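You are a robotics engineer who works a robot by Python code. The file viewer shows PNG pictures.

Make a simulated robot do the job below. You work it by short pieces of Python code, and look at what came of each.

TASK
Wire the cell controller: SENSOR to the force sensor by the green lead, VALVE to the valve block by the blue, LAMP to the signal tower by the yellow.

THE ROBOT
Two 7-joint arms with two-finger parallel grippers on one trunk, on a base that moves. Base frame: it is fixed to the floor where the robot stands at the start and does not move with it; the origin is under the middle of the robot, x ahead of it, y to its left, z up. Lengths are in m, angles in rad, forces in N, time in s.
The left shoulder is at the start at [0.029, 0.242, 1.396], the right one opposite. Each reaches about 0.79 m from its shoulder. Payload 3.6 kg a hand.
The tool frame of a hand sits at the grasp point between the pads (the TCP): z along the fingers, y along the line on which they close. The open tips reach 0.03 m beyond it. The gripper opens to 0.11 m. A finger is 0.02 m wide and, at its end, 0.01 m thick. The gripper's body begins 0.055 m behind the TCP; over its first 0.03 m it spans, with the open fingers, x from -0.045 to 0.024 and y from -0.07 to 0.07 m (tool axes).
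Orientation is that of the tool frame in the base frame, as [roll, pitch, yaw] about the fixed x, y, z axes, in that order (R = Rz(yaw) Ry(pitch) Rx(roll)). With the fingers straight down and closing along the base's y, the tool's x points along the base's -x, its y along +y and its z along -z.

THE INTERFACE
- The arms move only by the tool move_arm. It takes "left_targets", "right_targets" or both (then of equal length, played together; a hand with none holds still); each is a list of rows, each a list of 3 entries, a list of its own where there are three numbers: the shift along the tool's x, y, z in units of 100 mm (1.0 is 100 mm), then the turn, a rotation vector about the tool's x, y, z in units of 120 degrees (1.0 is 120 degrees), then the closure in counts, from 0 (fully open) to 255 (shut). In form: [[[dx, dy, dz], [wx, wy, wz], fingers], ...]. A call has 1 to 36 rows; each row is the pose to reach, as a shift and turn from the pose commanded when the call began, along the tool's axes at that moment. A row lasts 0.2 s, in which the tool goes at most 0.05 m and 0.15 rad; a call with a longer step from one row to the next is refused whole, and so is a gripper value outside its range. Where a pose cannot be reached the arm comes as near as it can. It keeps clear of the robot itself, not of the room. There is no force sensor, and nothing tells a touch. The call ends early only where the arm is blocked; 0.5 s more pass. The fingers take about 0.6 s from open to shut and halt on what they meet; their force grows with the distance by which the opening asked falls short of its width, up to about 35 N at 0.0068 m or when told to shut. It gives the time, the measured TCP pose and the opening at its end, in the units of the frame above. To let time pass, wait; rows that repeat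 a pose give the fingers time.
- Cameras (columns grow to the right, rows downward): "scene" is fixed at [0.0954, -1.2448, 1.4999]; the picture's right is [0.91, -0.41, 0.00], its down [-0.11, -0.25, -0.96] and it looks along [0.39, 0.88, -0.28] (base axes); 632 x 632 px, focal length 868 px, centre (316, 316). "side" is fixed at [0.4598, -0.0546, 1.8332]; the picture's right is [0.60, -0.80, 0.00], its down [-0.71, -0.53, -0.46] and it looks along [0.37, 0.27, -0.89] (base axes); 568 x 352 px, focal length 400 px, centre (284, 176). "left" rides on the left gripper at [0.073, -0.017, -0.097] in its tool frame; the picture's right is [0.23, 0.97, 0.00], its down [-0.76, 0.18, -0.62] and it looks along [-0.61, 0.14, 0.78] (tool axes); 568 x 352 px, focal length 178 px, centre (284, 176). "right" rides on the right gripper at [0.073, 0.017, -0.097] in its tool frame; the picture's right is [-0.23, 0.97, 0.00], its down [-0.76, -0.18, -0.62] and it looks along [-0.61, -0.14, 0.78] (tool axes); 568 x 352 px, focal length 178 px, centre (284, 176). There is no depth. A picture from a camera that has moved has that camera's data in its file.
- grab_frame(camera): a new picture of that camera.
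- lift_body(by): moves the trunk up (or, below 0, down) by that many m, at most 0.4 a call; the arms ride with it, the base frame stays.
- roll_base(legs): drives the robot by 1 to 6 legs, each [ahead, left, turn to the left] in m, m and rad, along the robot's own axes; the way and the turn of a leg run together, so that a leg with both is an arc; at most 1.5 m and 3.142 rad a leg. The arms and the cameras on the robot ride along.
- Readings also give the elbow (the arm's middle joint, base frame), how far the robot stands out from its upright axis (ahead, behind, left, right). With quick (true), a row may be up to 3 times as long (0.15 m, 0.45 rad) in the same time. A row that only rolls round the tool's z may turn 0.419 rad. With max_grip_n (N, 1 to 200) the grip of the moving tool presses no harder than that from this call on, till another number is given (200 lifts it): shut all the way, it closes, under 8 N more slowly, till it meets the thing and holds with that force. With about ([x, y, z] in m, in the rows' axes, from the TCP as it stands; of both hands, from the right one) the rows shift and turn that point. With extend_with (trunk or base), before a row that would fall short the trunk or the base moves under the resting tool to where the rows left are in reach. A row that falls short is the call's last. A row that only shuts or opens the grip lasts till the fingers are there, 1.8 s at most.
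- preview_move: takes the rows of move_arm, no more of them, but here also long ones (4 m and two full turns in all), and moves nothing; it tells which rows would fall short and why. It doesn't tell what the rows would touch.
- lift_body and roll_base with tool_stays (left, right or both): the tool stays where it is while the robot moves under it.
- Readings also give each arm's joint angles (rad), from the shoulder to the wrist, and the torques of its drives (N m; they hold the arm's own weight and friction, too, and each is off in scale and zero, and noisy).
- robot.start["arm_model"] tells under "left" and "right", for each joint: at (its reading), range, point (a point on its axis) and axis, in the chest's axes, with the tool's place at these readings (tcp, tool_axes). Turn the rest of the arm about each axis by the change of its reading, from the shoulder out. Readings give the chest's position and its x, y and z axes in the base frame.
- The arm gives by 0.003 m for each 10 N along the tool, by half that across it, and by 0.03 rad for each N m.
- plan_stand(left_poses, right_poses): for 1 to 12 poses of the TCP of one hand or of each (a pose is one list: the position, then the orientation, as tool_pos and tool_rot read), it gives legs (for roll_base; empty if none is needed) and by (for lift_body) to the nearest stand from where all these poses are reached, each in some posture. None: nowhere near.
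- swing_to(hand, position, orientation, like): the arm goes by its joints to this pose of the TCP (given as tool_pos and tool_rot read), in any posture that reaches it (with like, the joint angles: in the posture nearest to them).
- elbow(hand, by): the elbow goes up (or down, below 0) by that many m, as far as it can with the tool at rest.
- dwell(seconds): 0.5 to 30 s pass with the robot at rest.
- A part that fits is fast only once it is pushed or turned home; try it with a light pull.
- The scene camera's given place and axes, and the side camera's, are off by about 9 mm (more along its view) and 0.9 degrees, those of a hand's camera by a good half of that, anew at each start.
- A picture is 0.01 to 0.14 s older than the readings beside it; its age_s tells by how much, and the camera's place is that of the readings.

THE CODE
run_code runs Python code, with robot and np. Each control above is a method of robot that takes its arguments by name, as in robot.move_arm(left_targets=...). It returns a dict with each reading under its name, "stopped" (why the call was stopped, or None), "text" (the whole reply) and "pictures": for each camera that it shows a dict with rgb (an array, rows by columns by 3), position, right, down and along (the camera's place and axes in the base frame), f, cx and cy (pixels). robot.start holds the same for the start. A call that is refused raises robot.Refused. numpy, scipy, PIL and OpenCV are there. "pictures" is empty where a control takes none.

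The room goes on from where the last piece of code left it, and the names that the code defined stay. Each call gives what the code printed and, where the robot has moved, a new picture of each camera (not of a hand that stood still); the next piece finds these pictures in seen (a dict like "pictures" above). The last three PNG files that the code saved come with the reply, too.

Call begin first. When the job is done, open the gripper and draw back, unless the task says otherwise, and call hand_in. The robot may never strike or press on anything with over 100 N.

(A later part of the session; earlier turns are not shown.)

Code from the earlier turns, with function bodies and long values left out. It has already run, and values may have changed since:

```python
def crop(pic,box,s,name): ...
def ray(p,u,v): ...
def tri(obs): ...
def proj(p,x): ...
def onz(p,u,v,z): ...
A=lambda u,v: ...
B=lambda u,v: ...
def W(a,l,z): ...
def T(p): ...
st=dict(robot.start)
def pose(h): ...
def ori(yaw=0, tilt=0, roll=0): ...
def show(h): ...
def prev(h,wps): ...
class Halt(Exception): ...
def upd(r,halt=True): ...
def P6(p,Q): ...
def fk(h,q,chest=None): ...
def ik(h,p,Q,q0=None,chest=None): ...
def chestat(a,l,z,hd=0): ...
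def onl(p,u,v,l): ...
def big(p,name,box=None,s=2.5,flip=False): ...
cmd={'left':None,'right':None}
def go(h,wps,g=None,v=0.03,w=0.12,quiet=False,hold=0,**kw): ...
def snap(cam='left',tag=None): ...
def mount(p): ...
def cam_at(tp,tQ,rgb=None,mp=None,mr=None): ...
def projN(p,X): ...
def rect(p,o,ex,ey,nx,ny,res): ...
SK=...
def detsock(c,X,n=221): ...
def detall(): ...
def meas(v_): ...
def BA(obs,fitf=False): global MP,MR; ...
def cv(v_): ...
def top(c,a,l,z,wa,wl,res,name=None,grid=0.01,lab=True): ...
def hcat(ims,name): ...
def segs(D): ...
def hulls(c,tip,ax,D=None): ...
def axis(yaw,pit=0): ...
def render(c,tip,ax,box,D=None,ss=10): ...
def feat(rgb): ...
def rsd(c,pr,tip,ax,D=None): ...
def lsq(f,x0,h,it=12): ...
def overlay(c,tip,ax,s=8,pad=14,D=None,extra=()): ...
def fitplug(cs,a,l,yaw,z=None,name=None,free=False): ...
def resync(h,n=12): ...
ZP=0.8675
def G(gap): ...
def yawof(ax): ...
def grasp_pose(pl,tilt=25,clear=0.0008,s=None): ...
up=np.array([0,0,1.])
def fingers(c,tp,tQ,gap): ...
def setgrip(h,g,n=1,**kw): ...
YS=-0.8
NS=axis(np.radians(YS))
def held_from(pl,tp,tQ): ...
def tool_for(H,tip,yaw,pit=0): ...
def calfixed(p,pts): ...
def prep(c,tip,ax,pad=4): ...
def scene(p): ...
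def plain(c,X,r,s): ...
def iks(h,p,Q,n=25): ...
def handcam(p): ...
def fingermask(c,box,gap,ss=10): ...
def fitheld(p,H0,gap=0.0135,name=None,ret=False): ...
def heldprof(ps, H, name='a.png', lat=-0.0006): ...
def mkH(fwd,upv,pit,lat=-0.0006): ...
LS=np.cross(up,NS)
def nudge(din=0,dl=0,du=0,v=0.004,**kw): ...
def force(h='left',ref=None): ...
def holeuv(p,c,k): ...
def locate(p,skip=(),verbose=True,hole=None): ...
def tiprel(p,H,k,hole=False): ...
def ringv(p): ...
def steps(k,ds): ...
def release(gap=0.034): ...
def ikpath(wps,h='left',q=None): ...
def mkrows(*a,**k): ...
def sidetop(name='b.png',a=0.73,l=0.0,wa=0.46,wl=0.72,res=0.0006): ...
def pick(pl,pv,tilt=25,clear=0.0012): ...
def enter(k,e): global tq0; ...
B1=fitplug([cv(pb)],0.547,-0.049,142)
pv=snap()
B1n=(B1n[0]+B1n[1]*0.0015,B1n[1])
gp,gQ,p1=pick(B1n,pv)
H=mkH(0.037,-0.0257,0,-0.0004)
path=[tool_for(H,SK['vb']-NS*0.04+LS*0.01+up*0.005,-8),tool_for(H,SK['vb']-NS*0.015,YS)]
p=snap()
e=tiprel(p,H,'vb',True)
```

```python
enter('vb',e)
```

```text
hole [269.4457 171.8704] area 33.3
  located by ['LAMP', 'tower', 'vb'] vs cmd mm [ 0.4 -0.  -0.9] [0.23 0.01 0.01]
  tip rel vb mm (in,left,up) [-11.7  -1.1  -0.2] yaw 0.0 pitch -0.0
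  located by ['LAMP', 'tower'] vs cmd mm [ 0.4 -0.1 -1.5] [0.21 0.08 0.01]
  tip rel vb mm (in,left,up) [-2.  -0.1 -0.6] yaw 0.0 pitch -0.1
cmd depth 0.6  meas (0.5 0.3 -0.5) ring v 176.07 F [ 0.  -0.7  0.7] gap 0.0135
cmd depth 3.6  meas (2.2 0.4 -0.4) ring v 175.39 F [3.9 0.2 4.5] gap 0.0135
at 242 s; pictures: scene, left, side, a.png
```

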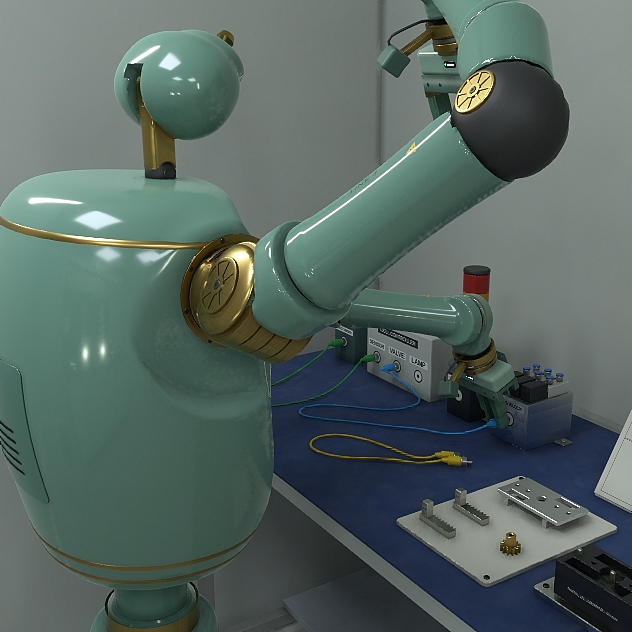

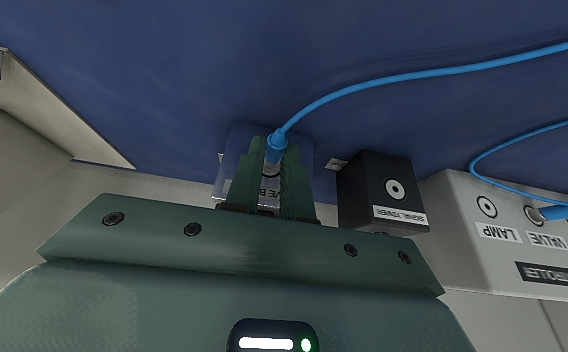

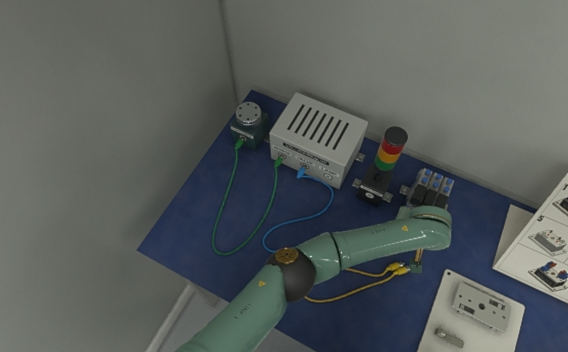

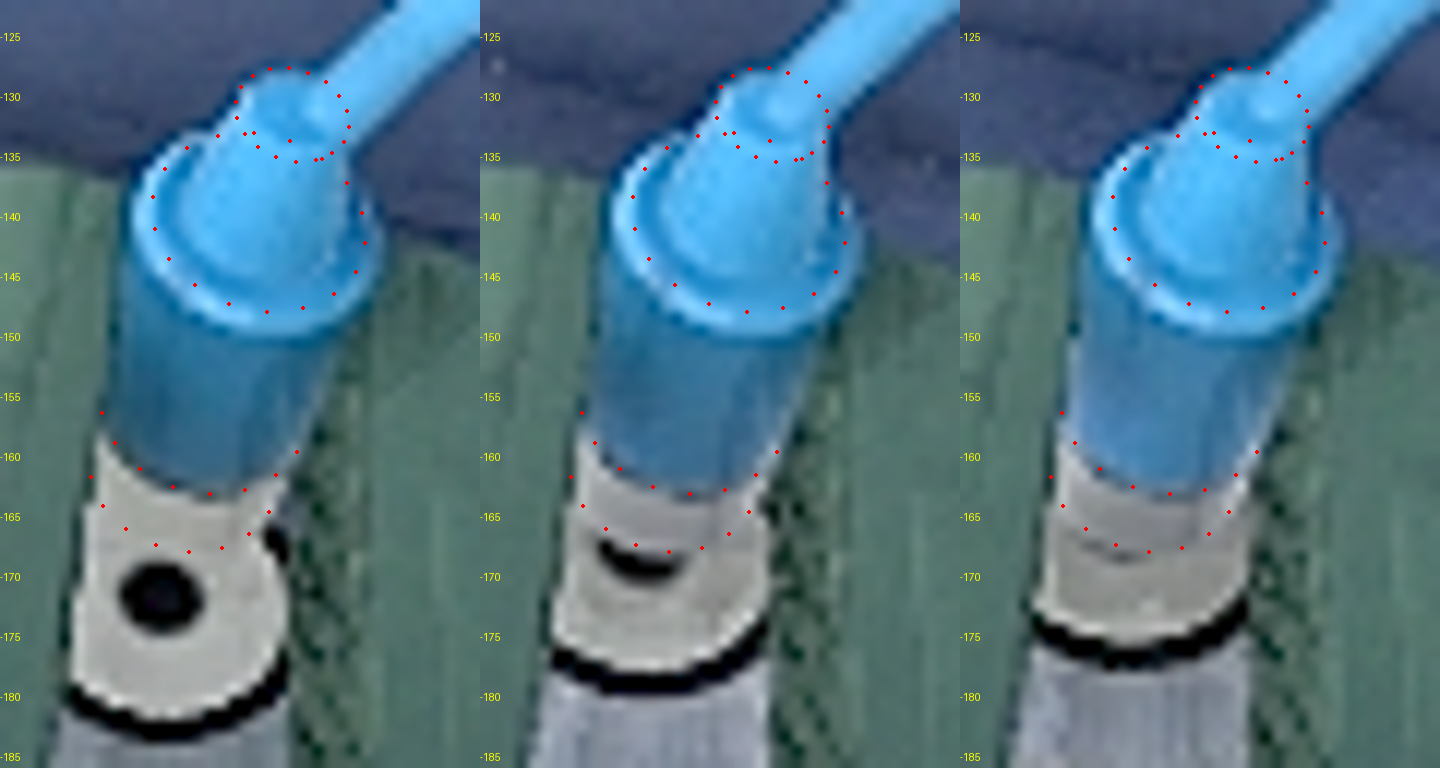

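```python
o=steps('vb',[0.003,0.003,0.003,0.003,0.002,0.0015]);heldprof(o[-3:],H,'a.png')
```

```text
cmd depth 6.6  meas (3.8 0.1 -0.2) ring v 174.96 F [ 7.4 -1.   2.6] gap 0.0135
cmd depth 9.6  meas (5.9 0.5 -0.6) ring v 174.01 F [13.1 -1.3  3.2] gap 0.0135
cmd depth 12.6  meas (10.8 1.2 -1.1) ring v 171.95 F [12.  -1.4  3.2] gap 0.0135
cmd depth 15.6  meas (10.5 0.4 -0.8) ring v 171.14 F [17.3 -0.4  4.9] gap 0.0135
cmd depth 17.6  meas (10.8 0.3 -0.8) ring v 171.11 F [24.4 -1.9  5.2] gap 0.0135
cmd depth 19.1  meas (10.7 0.4 -1.0) ring v 171.09 F [28.3 -1.6  6.3] gap 0.0139
at 246 s; pictures: scene, right, left, side, a.png
```

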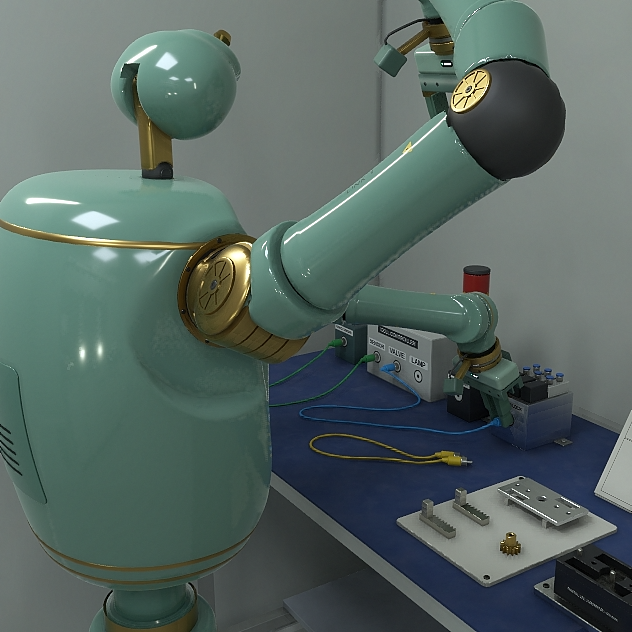

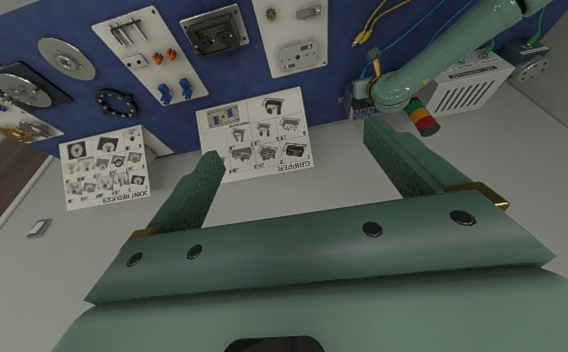

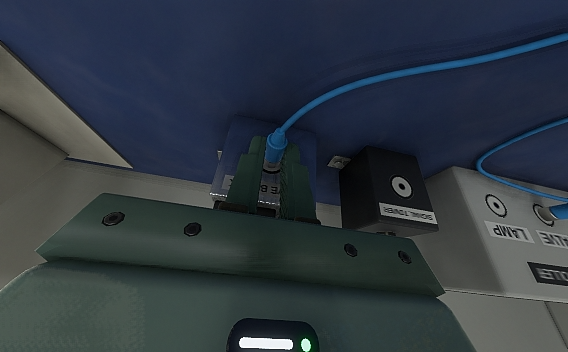

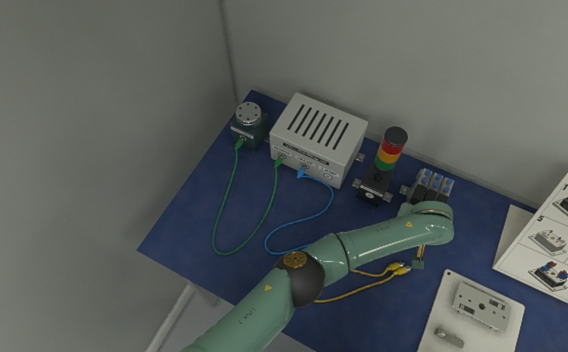

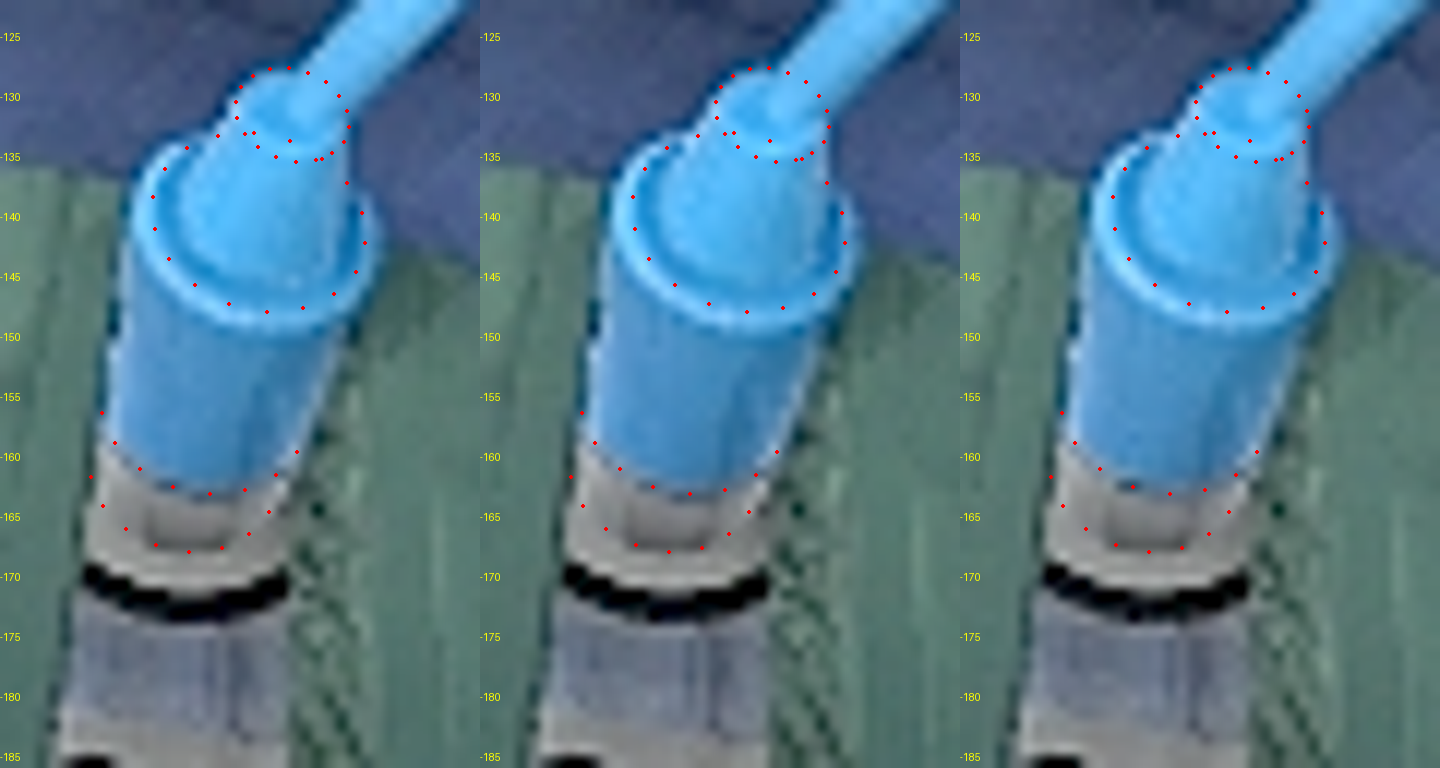

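```python
o=steps('vb',[-0.009,-0.0022,0.0065,-0.0045])
release()
go('left',[(W(0.82,-0.25,0.96),ori(-30,5))],g=0);pa=snap();locate(pa)
go('left',[(W(0.82,-0.08,0.98),ori(0,15))]);pb=snap();locate(pb)
top(cv(pa),0.78,-0.25,0.8675,0.16,0.2,0.00025,'a.png',grid=0.02)
big(pb,'b.png',(100,0,480,230),3.5,True)
```

```text
cmd depth 10.1  meas (10.8 0.6 -0.8) ring v 171.27 F [ 4.  -1.   2.2] gap 0.0139
cmd depth 7.9  meas (10.5 0.2 -0.8) ring v 171.47 F [-4.7 -1.  -0. ] gap 0.0139
cmd depth 14.4  meas (10.4 0.1 -0.9) ring v 171.17 F [11.1 -1.9  5.7] gap 0.0139
cmd depth 9.9  meas (10.1 -0.0 -0.6) ring v 171.28 F [ 0.7 -2.4  1.6] gap 0.0139
left T [ 0.8209 -0.2488  0.9601] yaw -29.9 tilt 5.0 roll 0.1 gap 0.1097 elb [ 0.607 -0.033  1.144] q [1.204, 0.031, -1.134, 1.035, 1.562, -1.929, 0.991] t 252.3
   err mm [0.9 1.2 0.1] deg [ 0.09 -0.03  0.12]
  located by ['LAMP', 'tower'] vs cmd mm [-0.   0.5  0.6] [ 0.03 -0.02  0.1 ]
left T [ 0.8188 -0.0797  0.9784] yaw 0.2 tilt 14.9 roll 0.3 gap 0.1097 elb [0.564 0.122 1.126] q [1.093, 0.541, -1.065, 1.564, 1.501, -1.911, 1.475] t 254.0
   err mm [-1.2  0.3 -1.6] deg [0.25 0.1  0.16]
  located by ['LAMP', 'tower'] vs cmd mm [-2.2  1.9 -1.9] [0.12 0.07 0.07]
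at 254 s; pictures: scene, right, left, side, a.png, b.png
```

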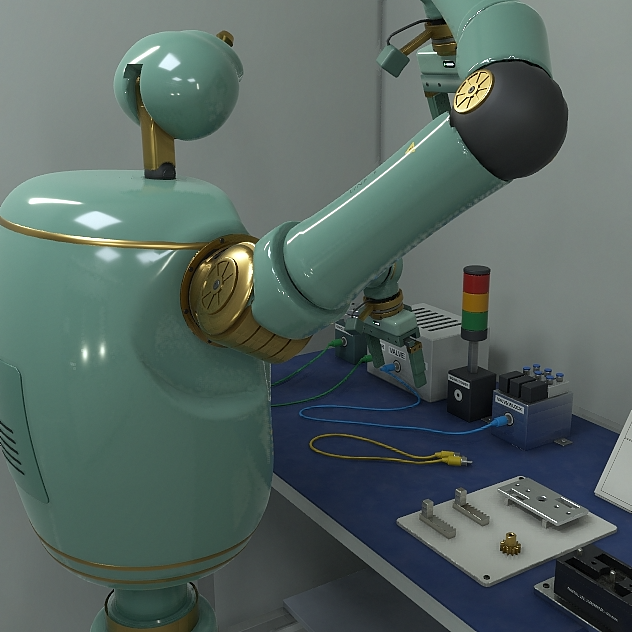

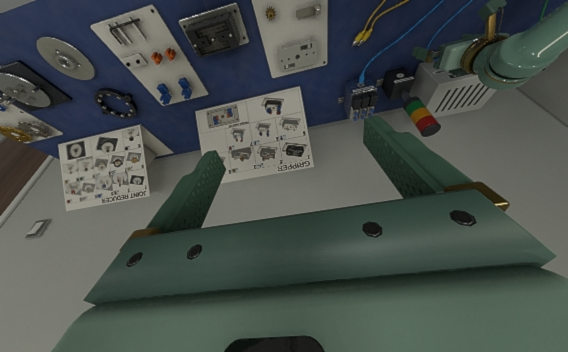

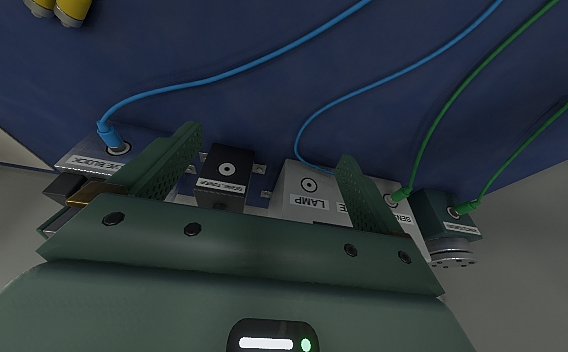

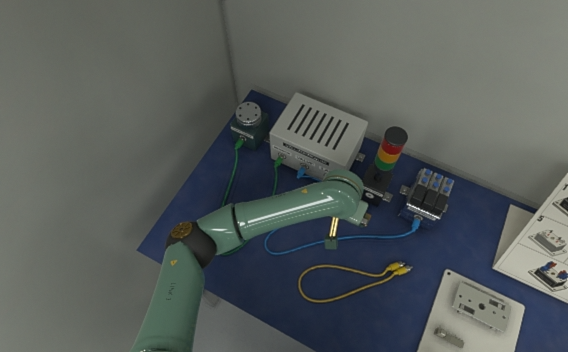

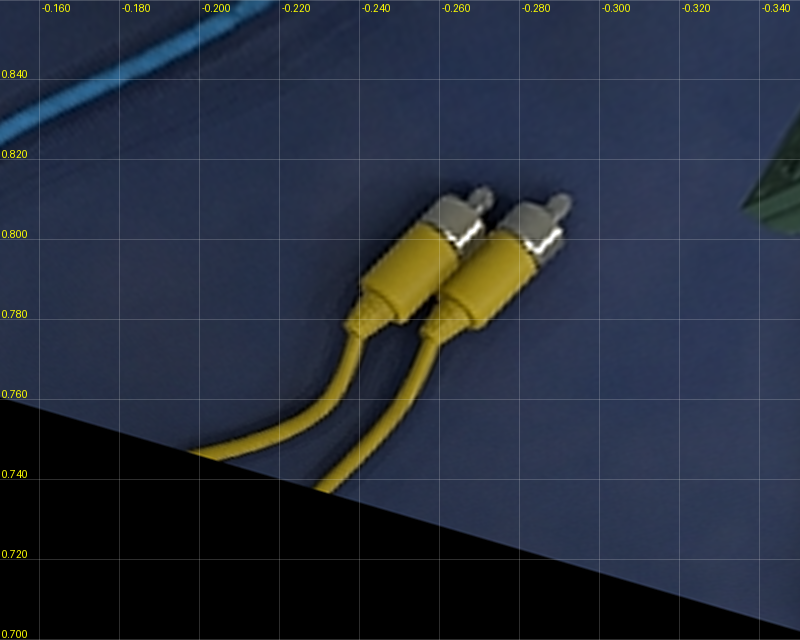

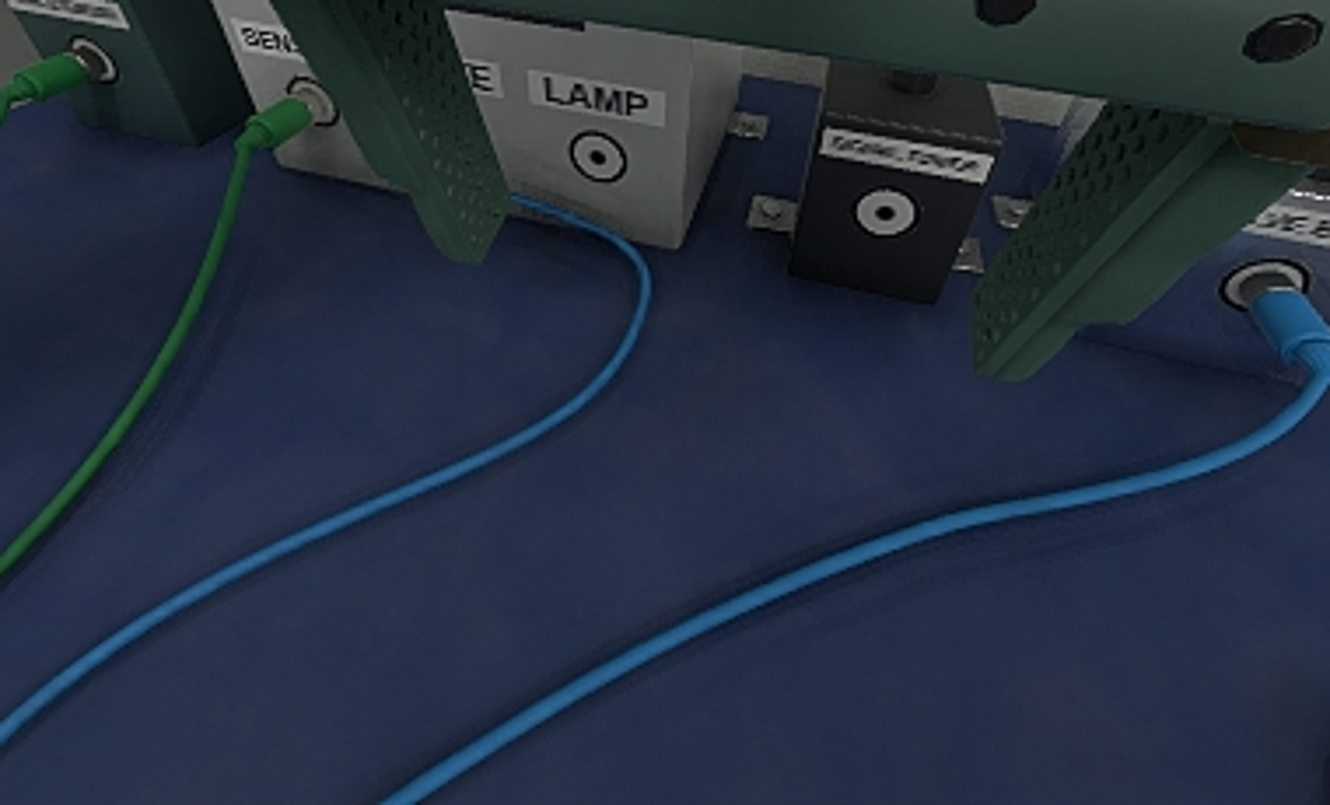

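```python
def man(a,l,yaw): return W(a,l,ZP),axis(np.radians(yaw))
Y1=man(0.8108,-0.2922,-44);Y2=man(0.8125,-0.2730,-44)
gp,gQ=grasp_pose(Y1,0,clear=0.002,s=-0.0025)
go('left',[(W(0.81,-0.22,0.96),ori(-35,5)),(gp+up*0.025,gQ)],g=G(0.018))
pv=snap();locate(pv)
top(cv(pv),0.795,-0.275,0.8675,0.08,0.1,0.000125,'a.png',grid=0.01)
```

```text
left T [ 0.8118 -0.2942  0.9159] yaw -43.9 tilt -0.3 roll 0.0 gap 0.0181 elb [ 0.592 -0.111  1.149] q [1.222, -0.222, -1.171, 0.599, 1.492, -1.792, 0.571] t 256.3
   err mm [-0.8 -0.3 -1.1] deg [0.26 0.22 0.08]
  located by ['tower'] vs cmd mm [-0.2 -0.5 -1.4] [0.13 0.15 0.04]
at 256 s; pictures: scene, left, side, a.png
```

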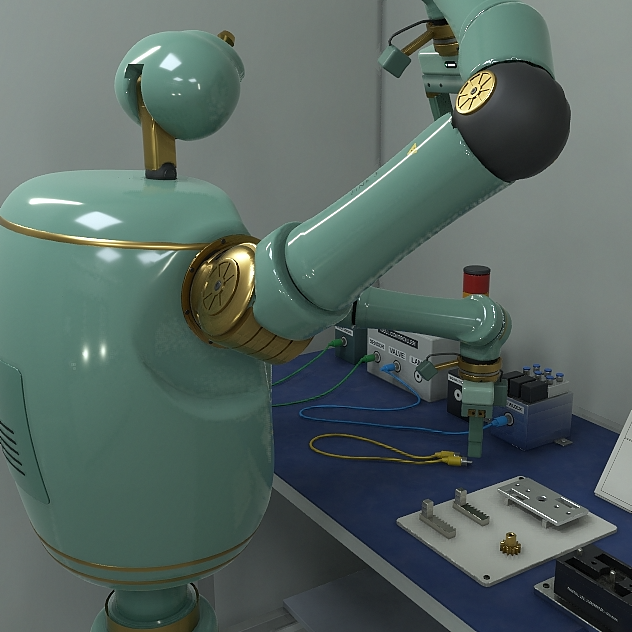

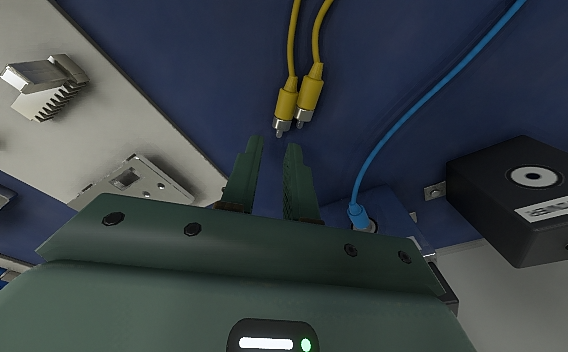

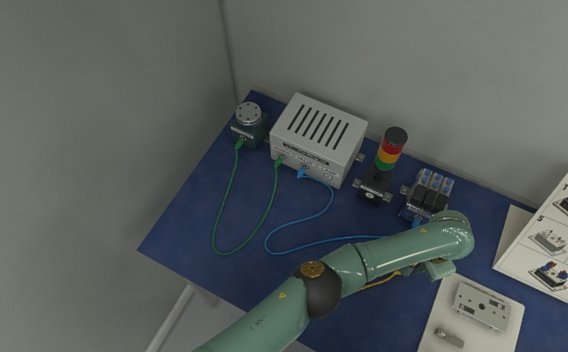

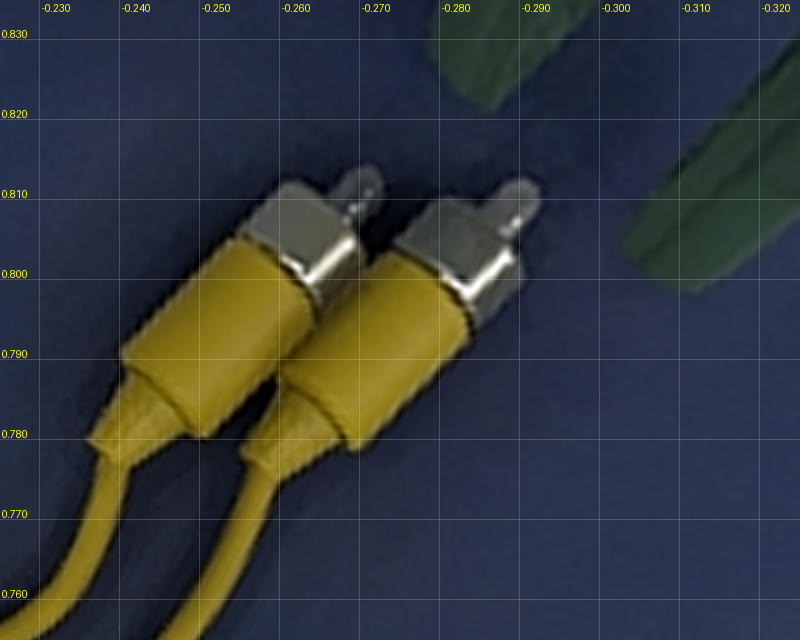

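```python
Y1=man(0.8117,-0.292,-45)
off=pv['ba'][0]-pv['cmd'][0]
gp,gQ=grasp_pose(Y1,0,clear=0.002,s=-0.0025);gp=gp-off+gQ@np.array([0,0.0005,0])
prev('left',[(gp,gQ)])
go('left',[(gp,gQ)],v=0.006)
setgrip('left',255,max_grip_n=15)
p=snap();big(p,'a.png',(230,100,330,200),7)
assert 0.002<st['left_finger_gap']<0.016
go('left',[(gp+W(-0.012,-0.012,0.002),gQ),(gp+W(-0.09,-0.005,0.002),ori(-55,0))],v=0.008)
p=snap();big(p,'b.png',(130,0,430,220),3.5)
```

```text
every row is in reach
left T [ 0.8144 -0.2927  0.8931] yaw -44.8 tilt 0.1 roll 0.0 gap 0.0181 elb [ 0.588 -0.127  1.148] q [1.215, -0.279, -1.178, 0.443, 1.438, -1.667, 0.431] t 257.4
   err mm [ 0.4  0.2 -0.3] deg [-0.06 -0.11  0.16]
left T [ 0.8144 -0.2928  0.8933] yaw -44.8 tilt -0.0 roll -0.1 gap 0.0045 elb [ 0.584 -0.129  1.149] q [1.216, -0.283, -1.178, 0.436, 1.436, -1.667, 0.428] t 259.0
   err mm [ 0.4  0.1 -0.1] deg [-0.06  0.06  0.16]
left T [ 0.7239 -0.2963  0.8937] yaw -54.9 tilt -0.2 roll 0.0 gap 0.0045 elb [ 0.576 -0.048  1.093] q [1.033, -0.016, -1.248, 1.203, 1.524, -1.97, 0.803] t 261.9
   err mm [-0.1  1.6 -1.7] deg [0.16 0.07 0.13]
at 262 s; pictures: scene, left, side, a.png, b.png
```

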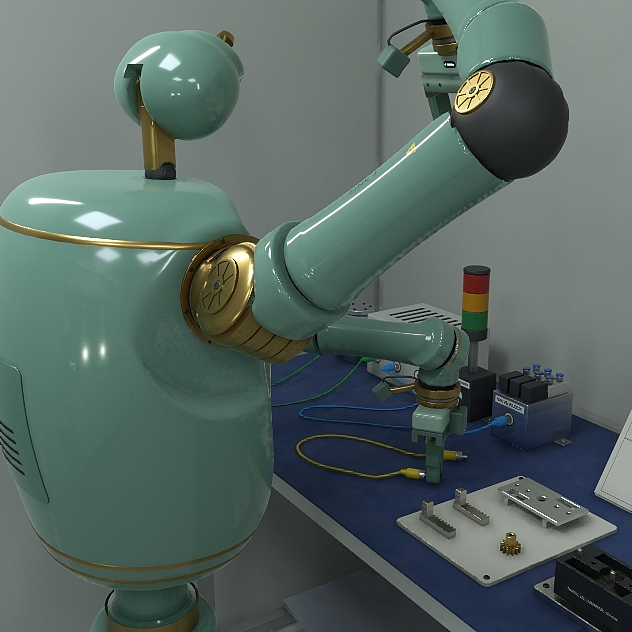

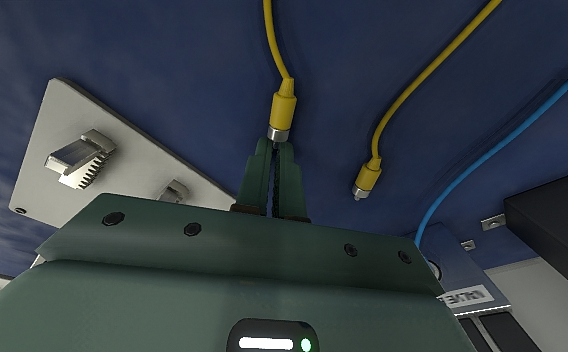

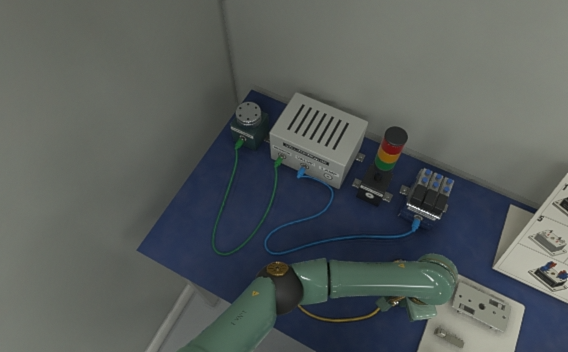

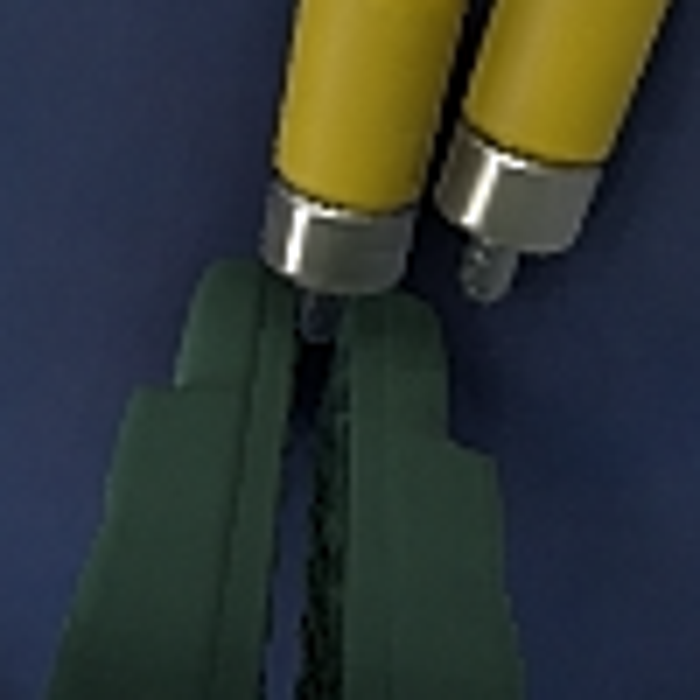

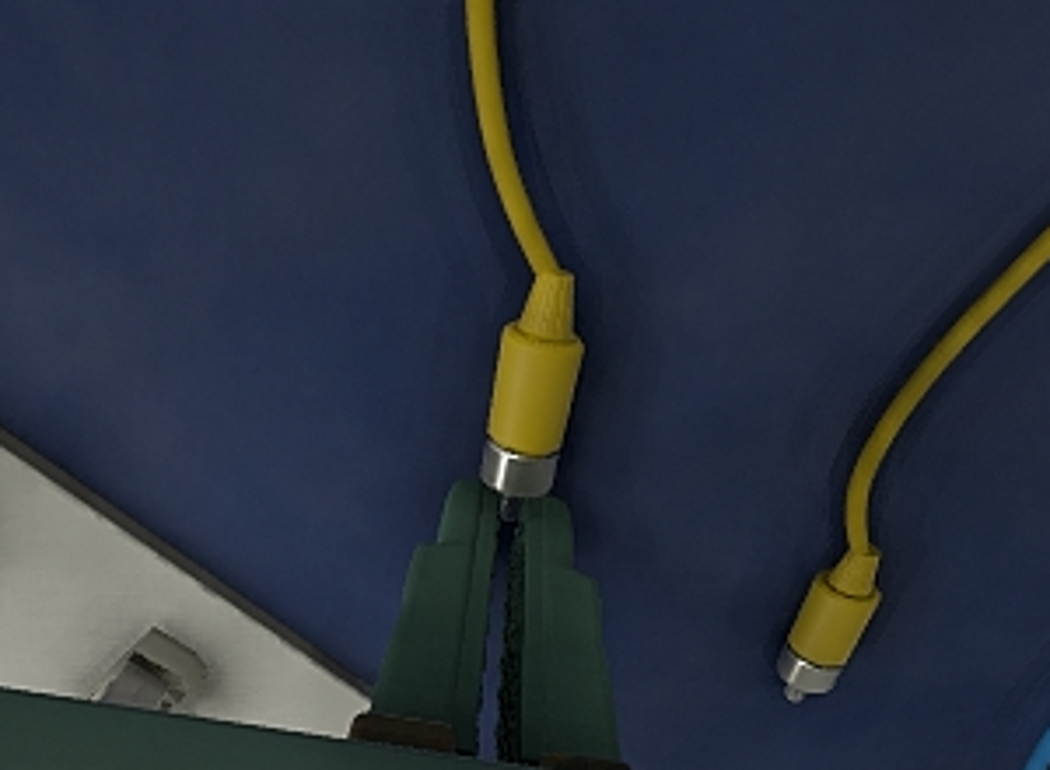

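```python
nudge(0,0,-0.0015,quiet=True)
setgrip('left',G(0.009),n=5,quiet=True)
p_,Q_=cmd['left'];go('left',[(p_+up*0.05,Q_)],v=0.01,quiet=True)
go('left',[(W(0.79,-0.25,0.96),ori(-45,0))],g=0)
upd(robot.dwell(seconds=2))
pa=snap();locate(pa)
top(cv(pa),0.75,-0.25,0.8675,0.2,0.24,0.00025,'a.png',grid=0.02)
```

```text
left T [ 0.7873 -0.2524  0.9605] yaw -45.0 tilt 0.1 roll -0.3 gap 0.1099 elb [ 0.603 -0.029  1.136] q [1.189, 0.042, -1.154, 1.121, 1.682, -2.072, 0.874] t 266.5
   err mm [-2.7 -2.4  0.5] deg [-0.31  0.15 -0.01]
  located by ['tower'] vs cmd mm [-2.7 -2.   0.6] [-0.15  0.01  0.  ]
at 268 s; pictures: scene, left, side, a.png
```

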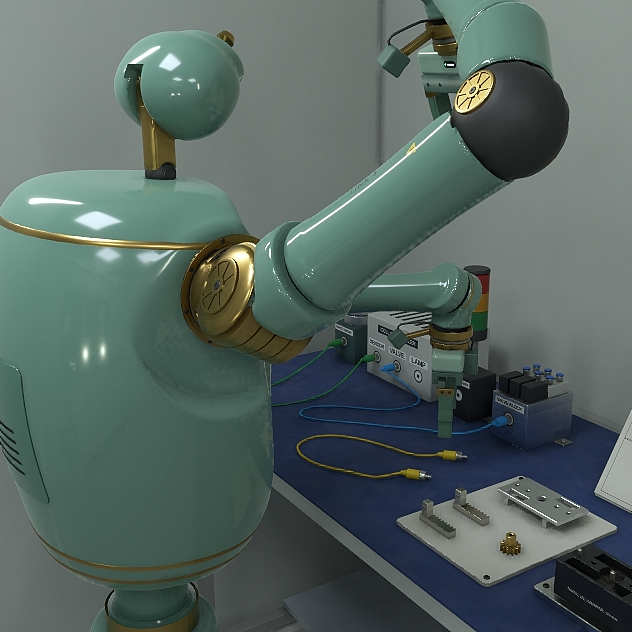

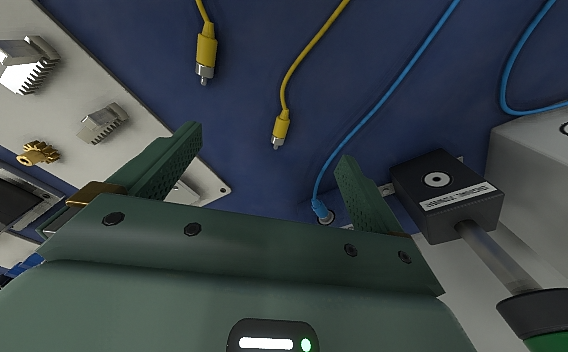

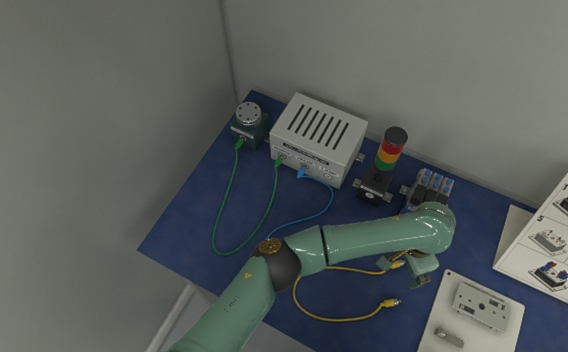

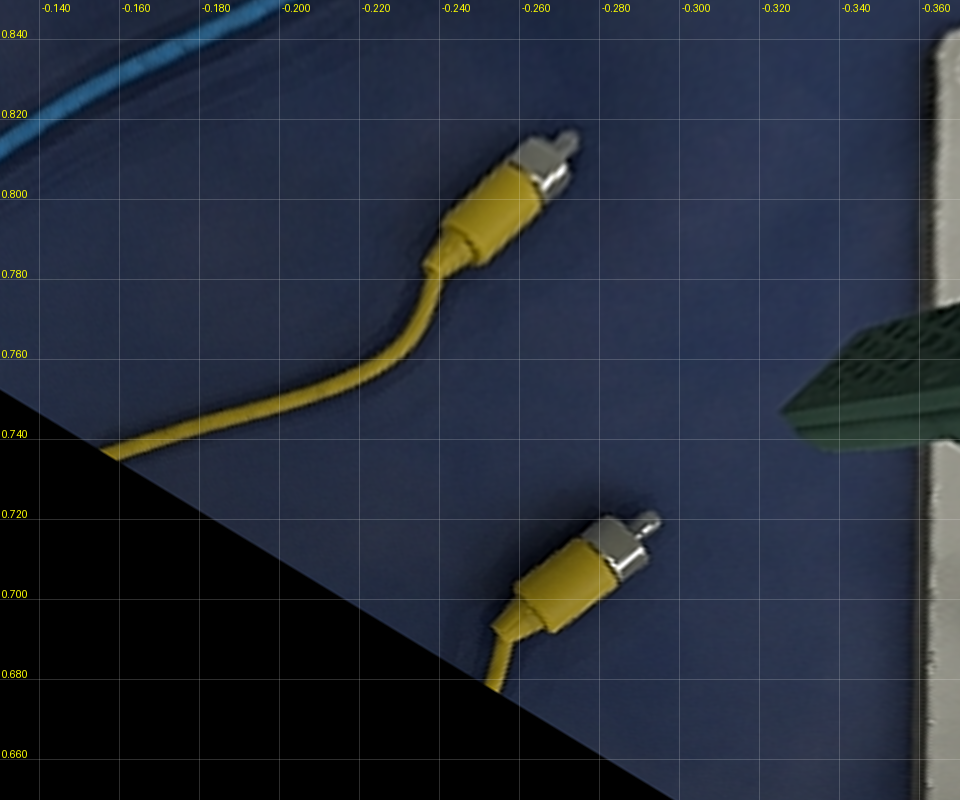

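```python
Y2=fitplug([cv(pa)],0.816,-0.274,-47);Y1=fitplug([cv(pa)],0.720,-0.295,-55)
gp,gQ=grasp_pose(Y2,25,clear=0.0015)
go('left',[(gp+up*0.035,gQ)],g=G(0.034),hold=2)
pv=snap();locate(pv)
Y2n=fitplug([cv(pv)],*T(Y2[0])[:2],yawof(Y2[1]),name='a.png')
assert np.linalg.norm(Y2n[0]-Y2[0])<0.005
gp,gQ,p1=pick(Y2n,pv)
H=mkH(0.039,-0.0255,0,-0.0005)
heldprof([p1],H,'b.png')
```

```text
tip a 0.8155 l -0.2735 yaw -46.7 z 0.8675 pitch 0.0 rms 0.0278
tip a 0.7208 l -0.2939 yaw -52.6 z 0.8675 pitch 0.0 rms 0.0389
left T [ 0.7882 -0.2475  0.927 ] yaw -46.7 tilt 25.0 roll 0.1 gap 0.0773 elb [0.559 0.042 1.076] q [0.941, 0.269, -1.077, 1.494, 1.229, -1.545, 0.648] t 270.2
   err mm [-0.6 -2.3 -0.9] deg [ 0.03 -0.09 -0.09]
  located by ['tower'] vs cmd mm [-0.6 -0.9 -0.8] [-0.02 -0.   -0.  ]
tip a 0.8157 l -0.2734 yaw -46.4 z 0.8675 pitch 0.0 rms 0.0344
left T [ 0.7887 -0.2443  0.8923] yaw -46.3 tilt 25.2 roll -0.2 gap 0.0133 elb [0.55  0.04  1.062] q [0.894, 0.258, -1.089, 1.422, 1.159, -1.442, 0.578] t 273.0
   err mm [-1.2 -0.3 -1.1] deg [-0.28  0.07  0.09]
at 273 s; pictures: scene, left, side, a.png, b.png
```

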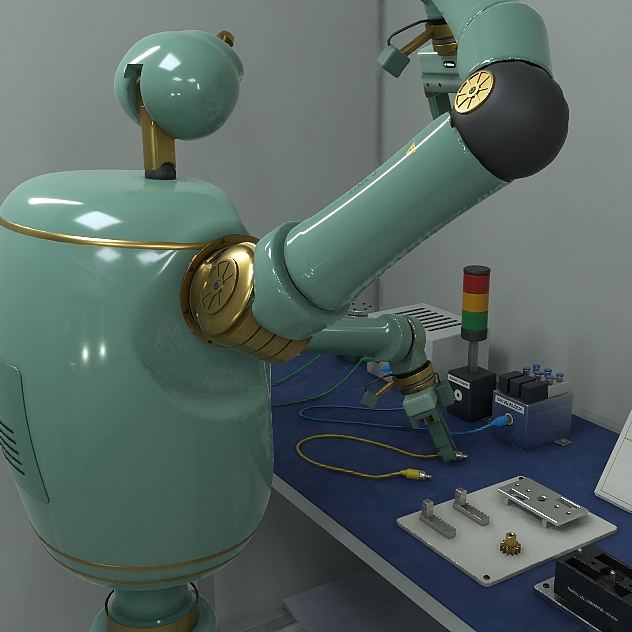

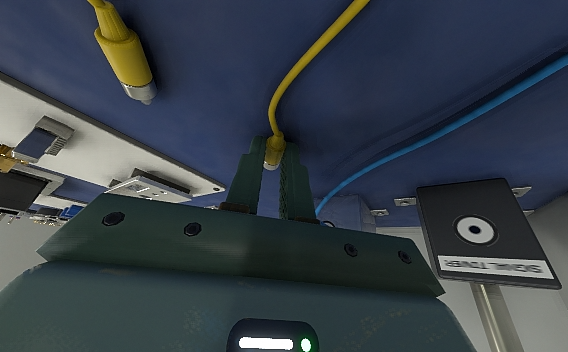

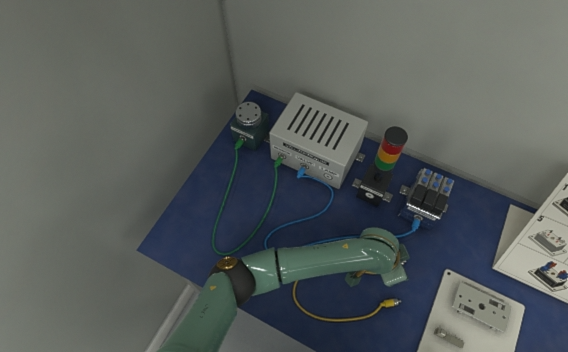

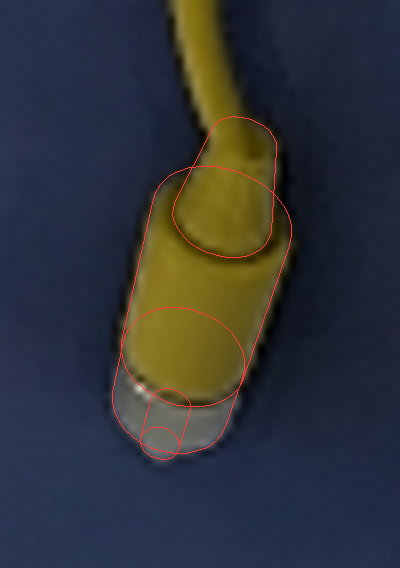

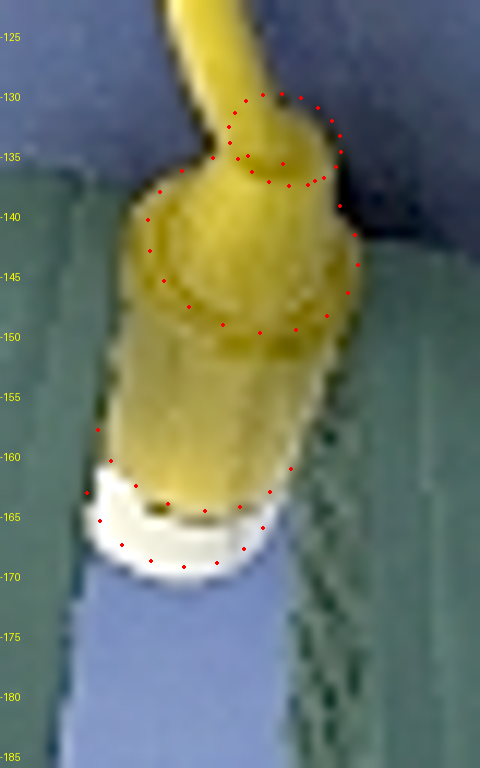

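```python
H=mkH(0.0398,-0.0252,0,-0.0007)
go('left',[(gp+up*0.04,gQ),(W(0.78,-0.17,1.0),ori(-30,25)),(W(0.81,-0.06,1.0),ori(-10,25)),(W(0.84,-0.012,0.96),ori(0,25))],v=0.018,w=0.08)
go('left',[tool_for(H,SK['LAMP']-NS*0.014,YS)],v=0.01)
p=snap();e=tiprel(p,H,'LAMP',True);heldprof([p],H,'a.png',lat=-0.0007)
```

```text
left T [ 0.8384 -0.0117  0.9597] yaw 0.1 tilt 24.8 roll -0.0 gap 0.0132 elb [0.528 0.159 1.104] q [0.925, 0.66, -0.906, 1.599, 1.234, -1.672, 1.229] t 277.5
   err mm [-1.6  0.3 -0.3] deg [-0.03  0.25  0.13]
left T [ 0.8716 -0.0094  0.9313] yaw -0.4 tilt 25.2 roll 0.1 gap 0.0133 elb [0.54  0.137 1.099] q [0.942, 0.572, -0.915, 1.384, 1.152, -1.529, 1.07] t 278.9
   err mm [0.2 1.3 1.1] deg [ 0.08 -0.21  0.41]
  hole [266.0922 172.3787] area 30.9
  located by ['LAMP', 'tower'] vs cmd mm [0.8 1.3 1.2] [ 0.04 -0.08  0.2 ]
  tip rel LAMP mm (in,left,up) [-13.1   1.5   1.2] yaw 0.2 pitch 0.1
at 279 s; pictures: scene, left, side, a.png
```

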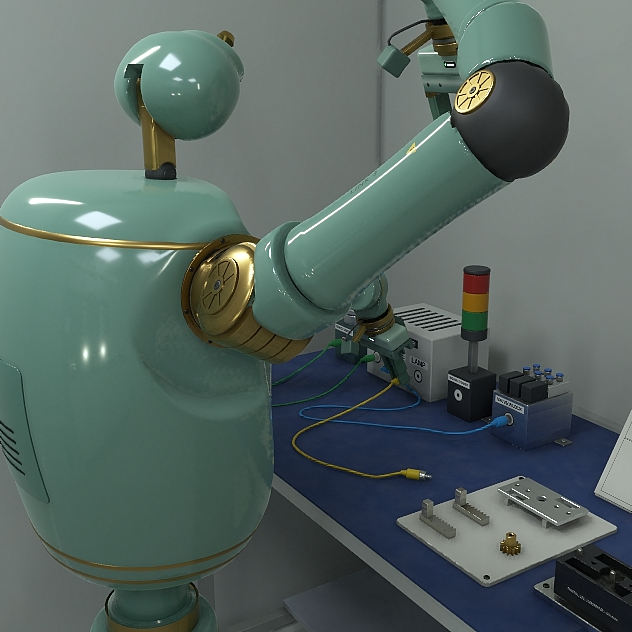

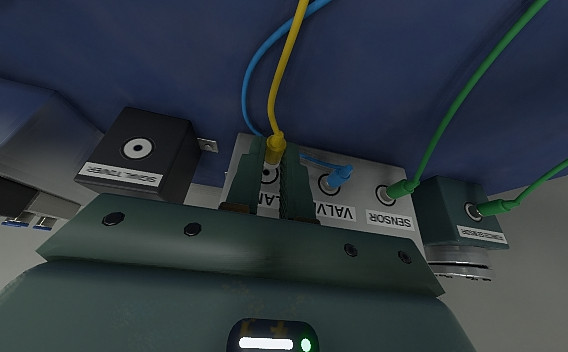

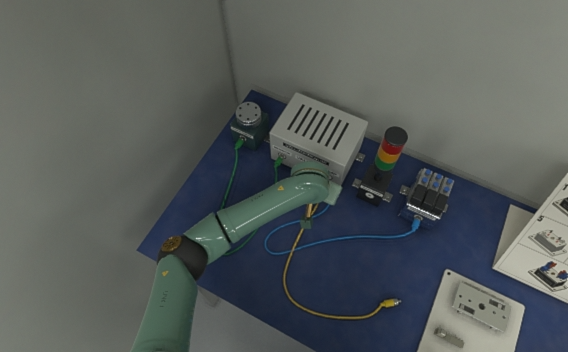

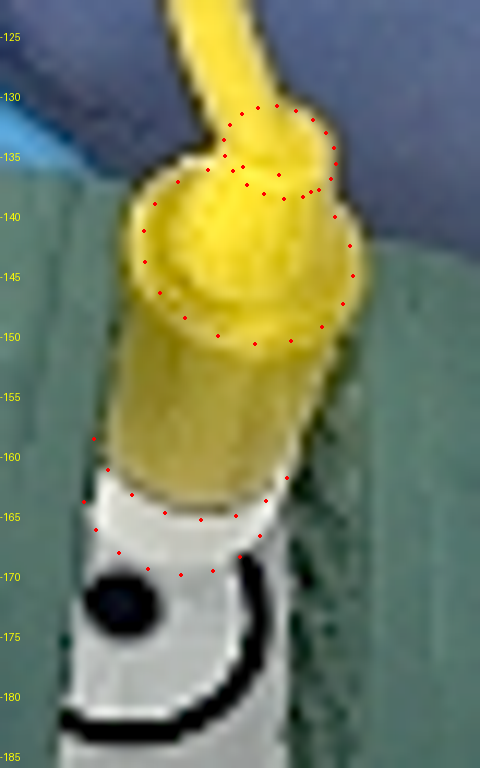

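```python
H=mkH(0.0398,-0.0256,0,-0.0005)
e=tiprel(p,H,'LAMP',True)
enter('LAMP',e)
```

```text
hole [266.0922 172.3787] area 30.9
  located by ['LAMP', 'tower'] vs cmd mm [0.8 1.3 1.2] [ 0.04 -0.08  0.2 ]
  tip rel LAMP mm (in,left,up) [-13.1   1.7   0.8] yaw 0.2 pitch 0.1
  hole [268.7424 171.9883] area 31.9
  located by ['LAMP', 'tower'] vs cmd mm [0.7 0.7 1.5] [ 0.02 -0.07  0.2 ]
  tip rel LAMP mm (in,left,up) [-10.2  -0.7   0.3] yaw 0.2 pitch 0.1
  located by ['tower'] vs cmd mm [-0.   1.1  0.7] [ 0.03 -0.07  0.21]
  tip rel LAMP mm (in,left,up) [-2.7  0.4 -0.8] yaw 0.2 pitch 0.1
cmd depth 0.3  meas (0.3 0.2 -0.2) ring v 178.02 F [-0.3 -0.8 -0.7] gap 0.0132
cmd depth 3.3  meas (2.5 0.1 -0.6) ring v 177.06 F [ 1.3 -2.4 -1.4] gap 0.0132
at 282 s; pictures: scene, left, side, a.png
```

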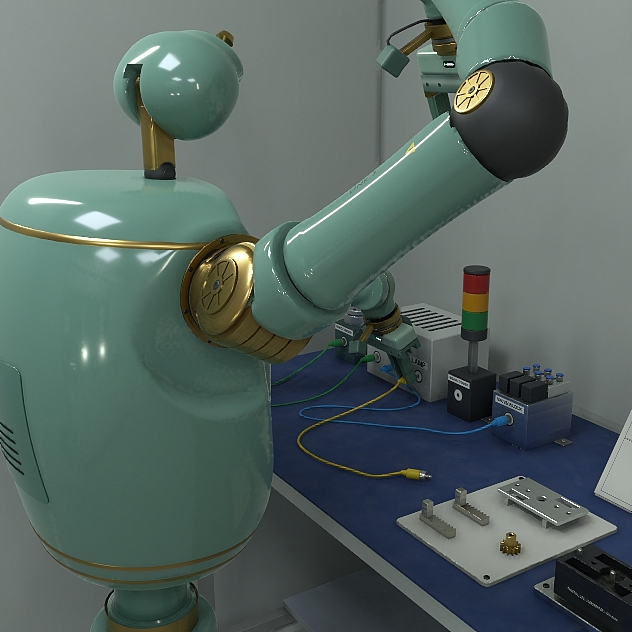

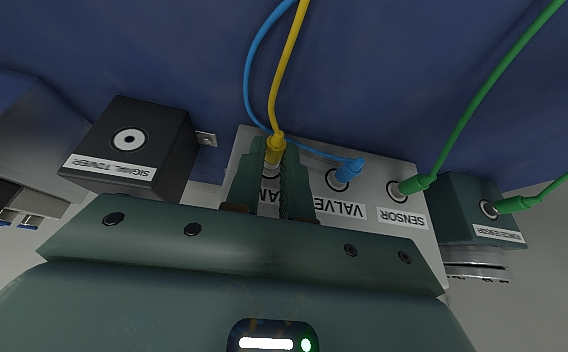

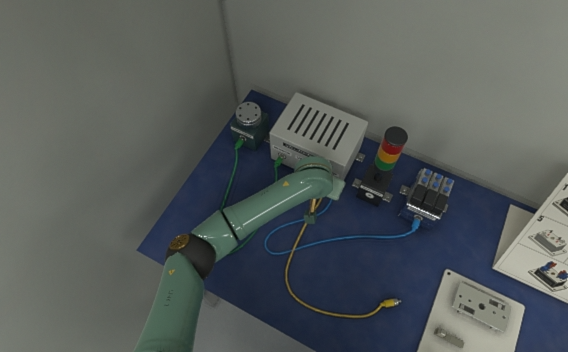

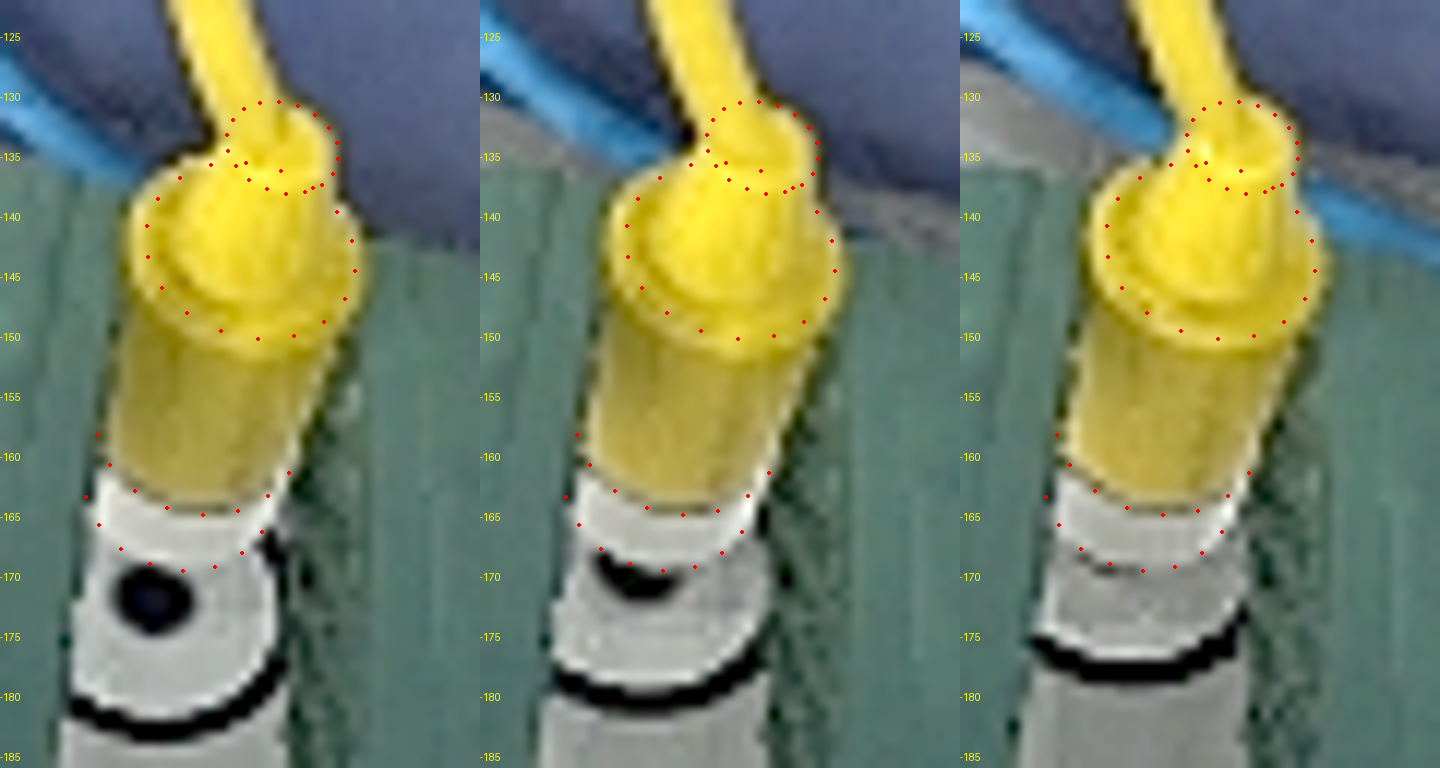

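```python
o=steps('LAMP',[0.003,0.003,0.003,0.003,0.002,0.0015]);heldprof(o[-3:],H,'a.png')
```

```text
cmd depth 6.3  meas (1.8 1.1 0.2) ring v 176.5 F [ 3.5 -1.9 -0.3] gap 0.0132
cmd depth 9.3  meas (6.2 0.0 -0.5) ring v 175.07 F [10.4 -1.9 -4.5] gap 0.0132
cmd depth 12.3  meas (9.0 0.6 -0.4) ring v 173.3 F [ 9.3 -2.5 -3.1] gap 0.0132
cmd depth 15.3  meas (9.7 0.6 -0.1) ring v 173.03 F [12.  -2.1 -2.3] gap 0.0132
cmd depth 17.3  meas (10.1 0.5 -0.1) ring v 173.01 F [19.5  0.2 -2.3] gap 0.0132
cmd depth 18.8  meas (9.7 0.6 -0.3) ring v 172.99 F [23.3 -1.  -1.8] gap 0.0132
at 286 s; pictures: scene, right, left, side, a.png
```

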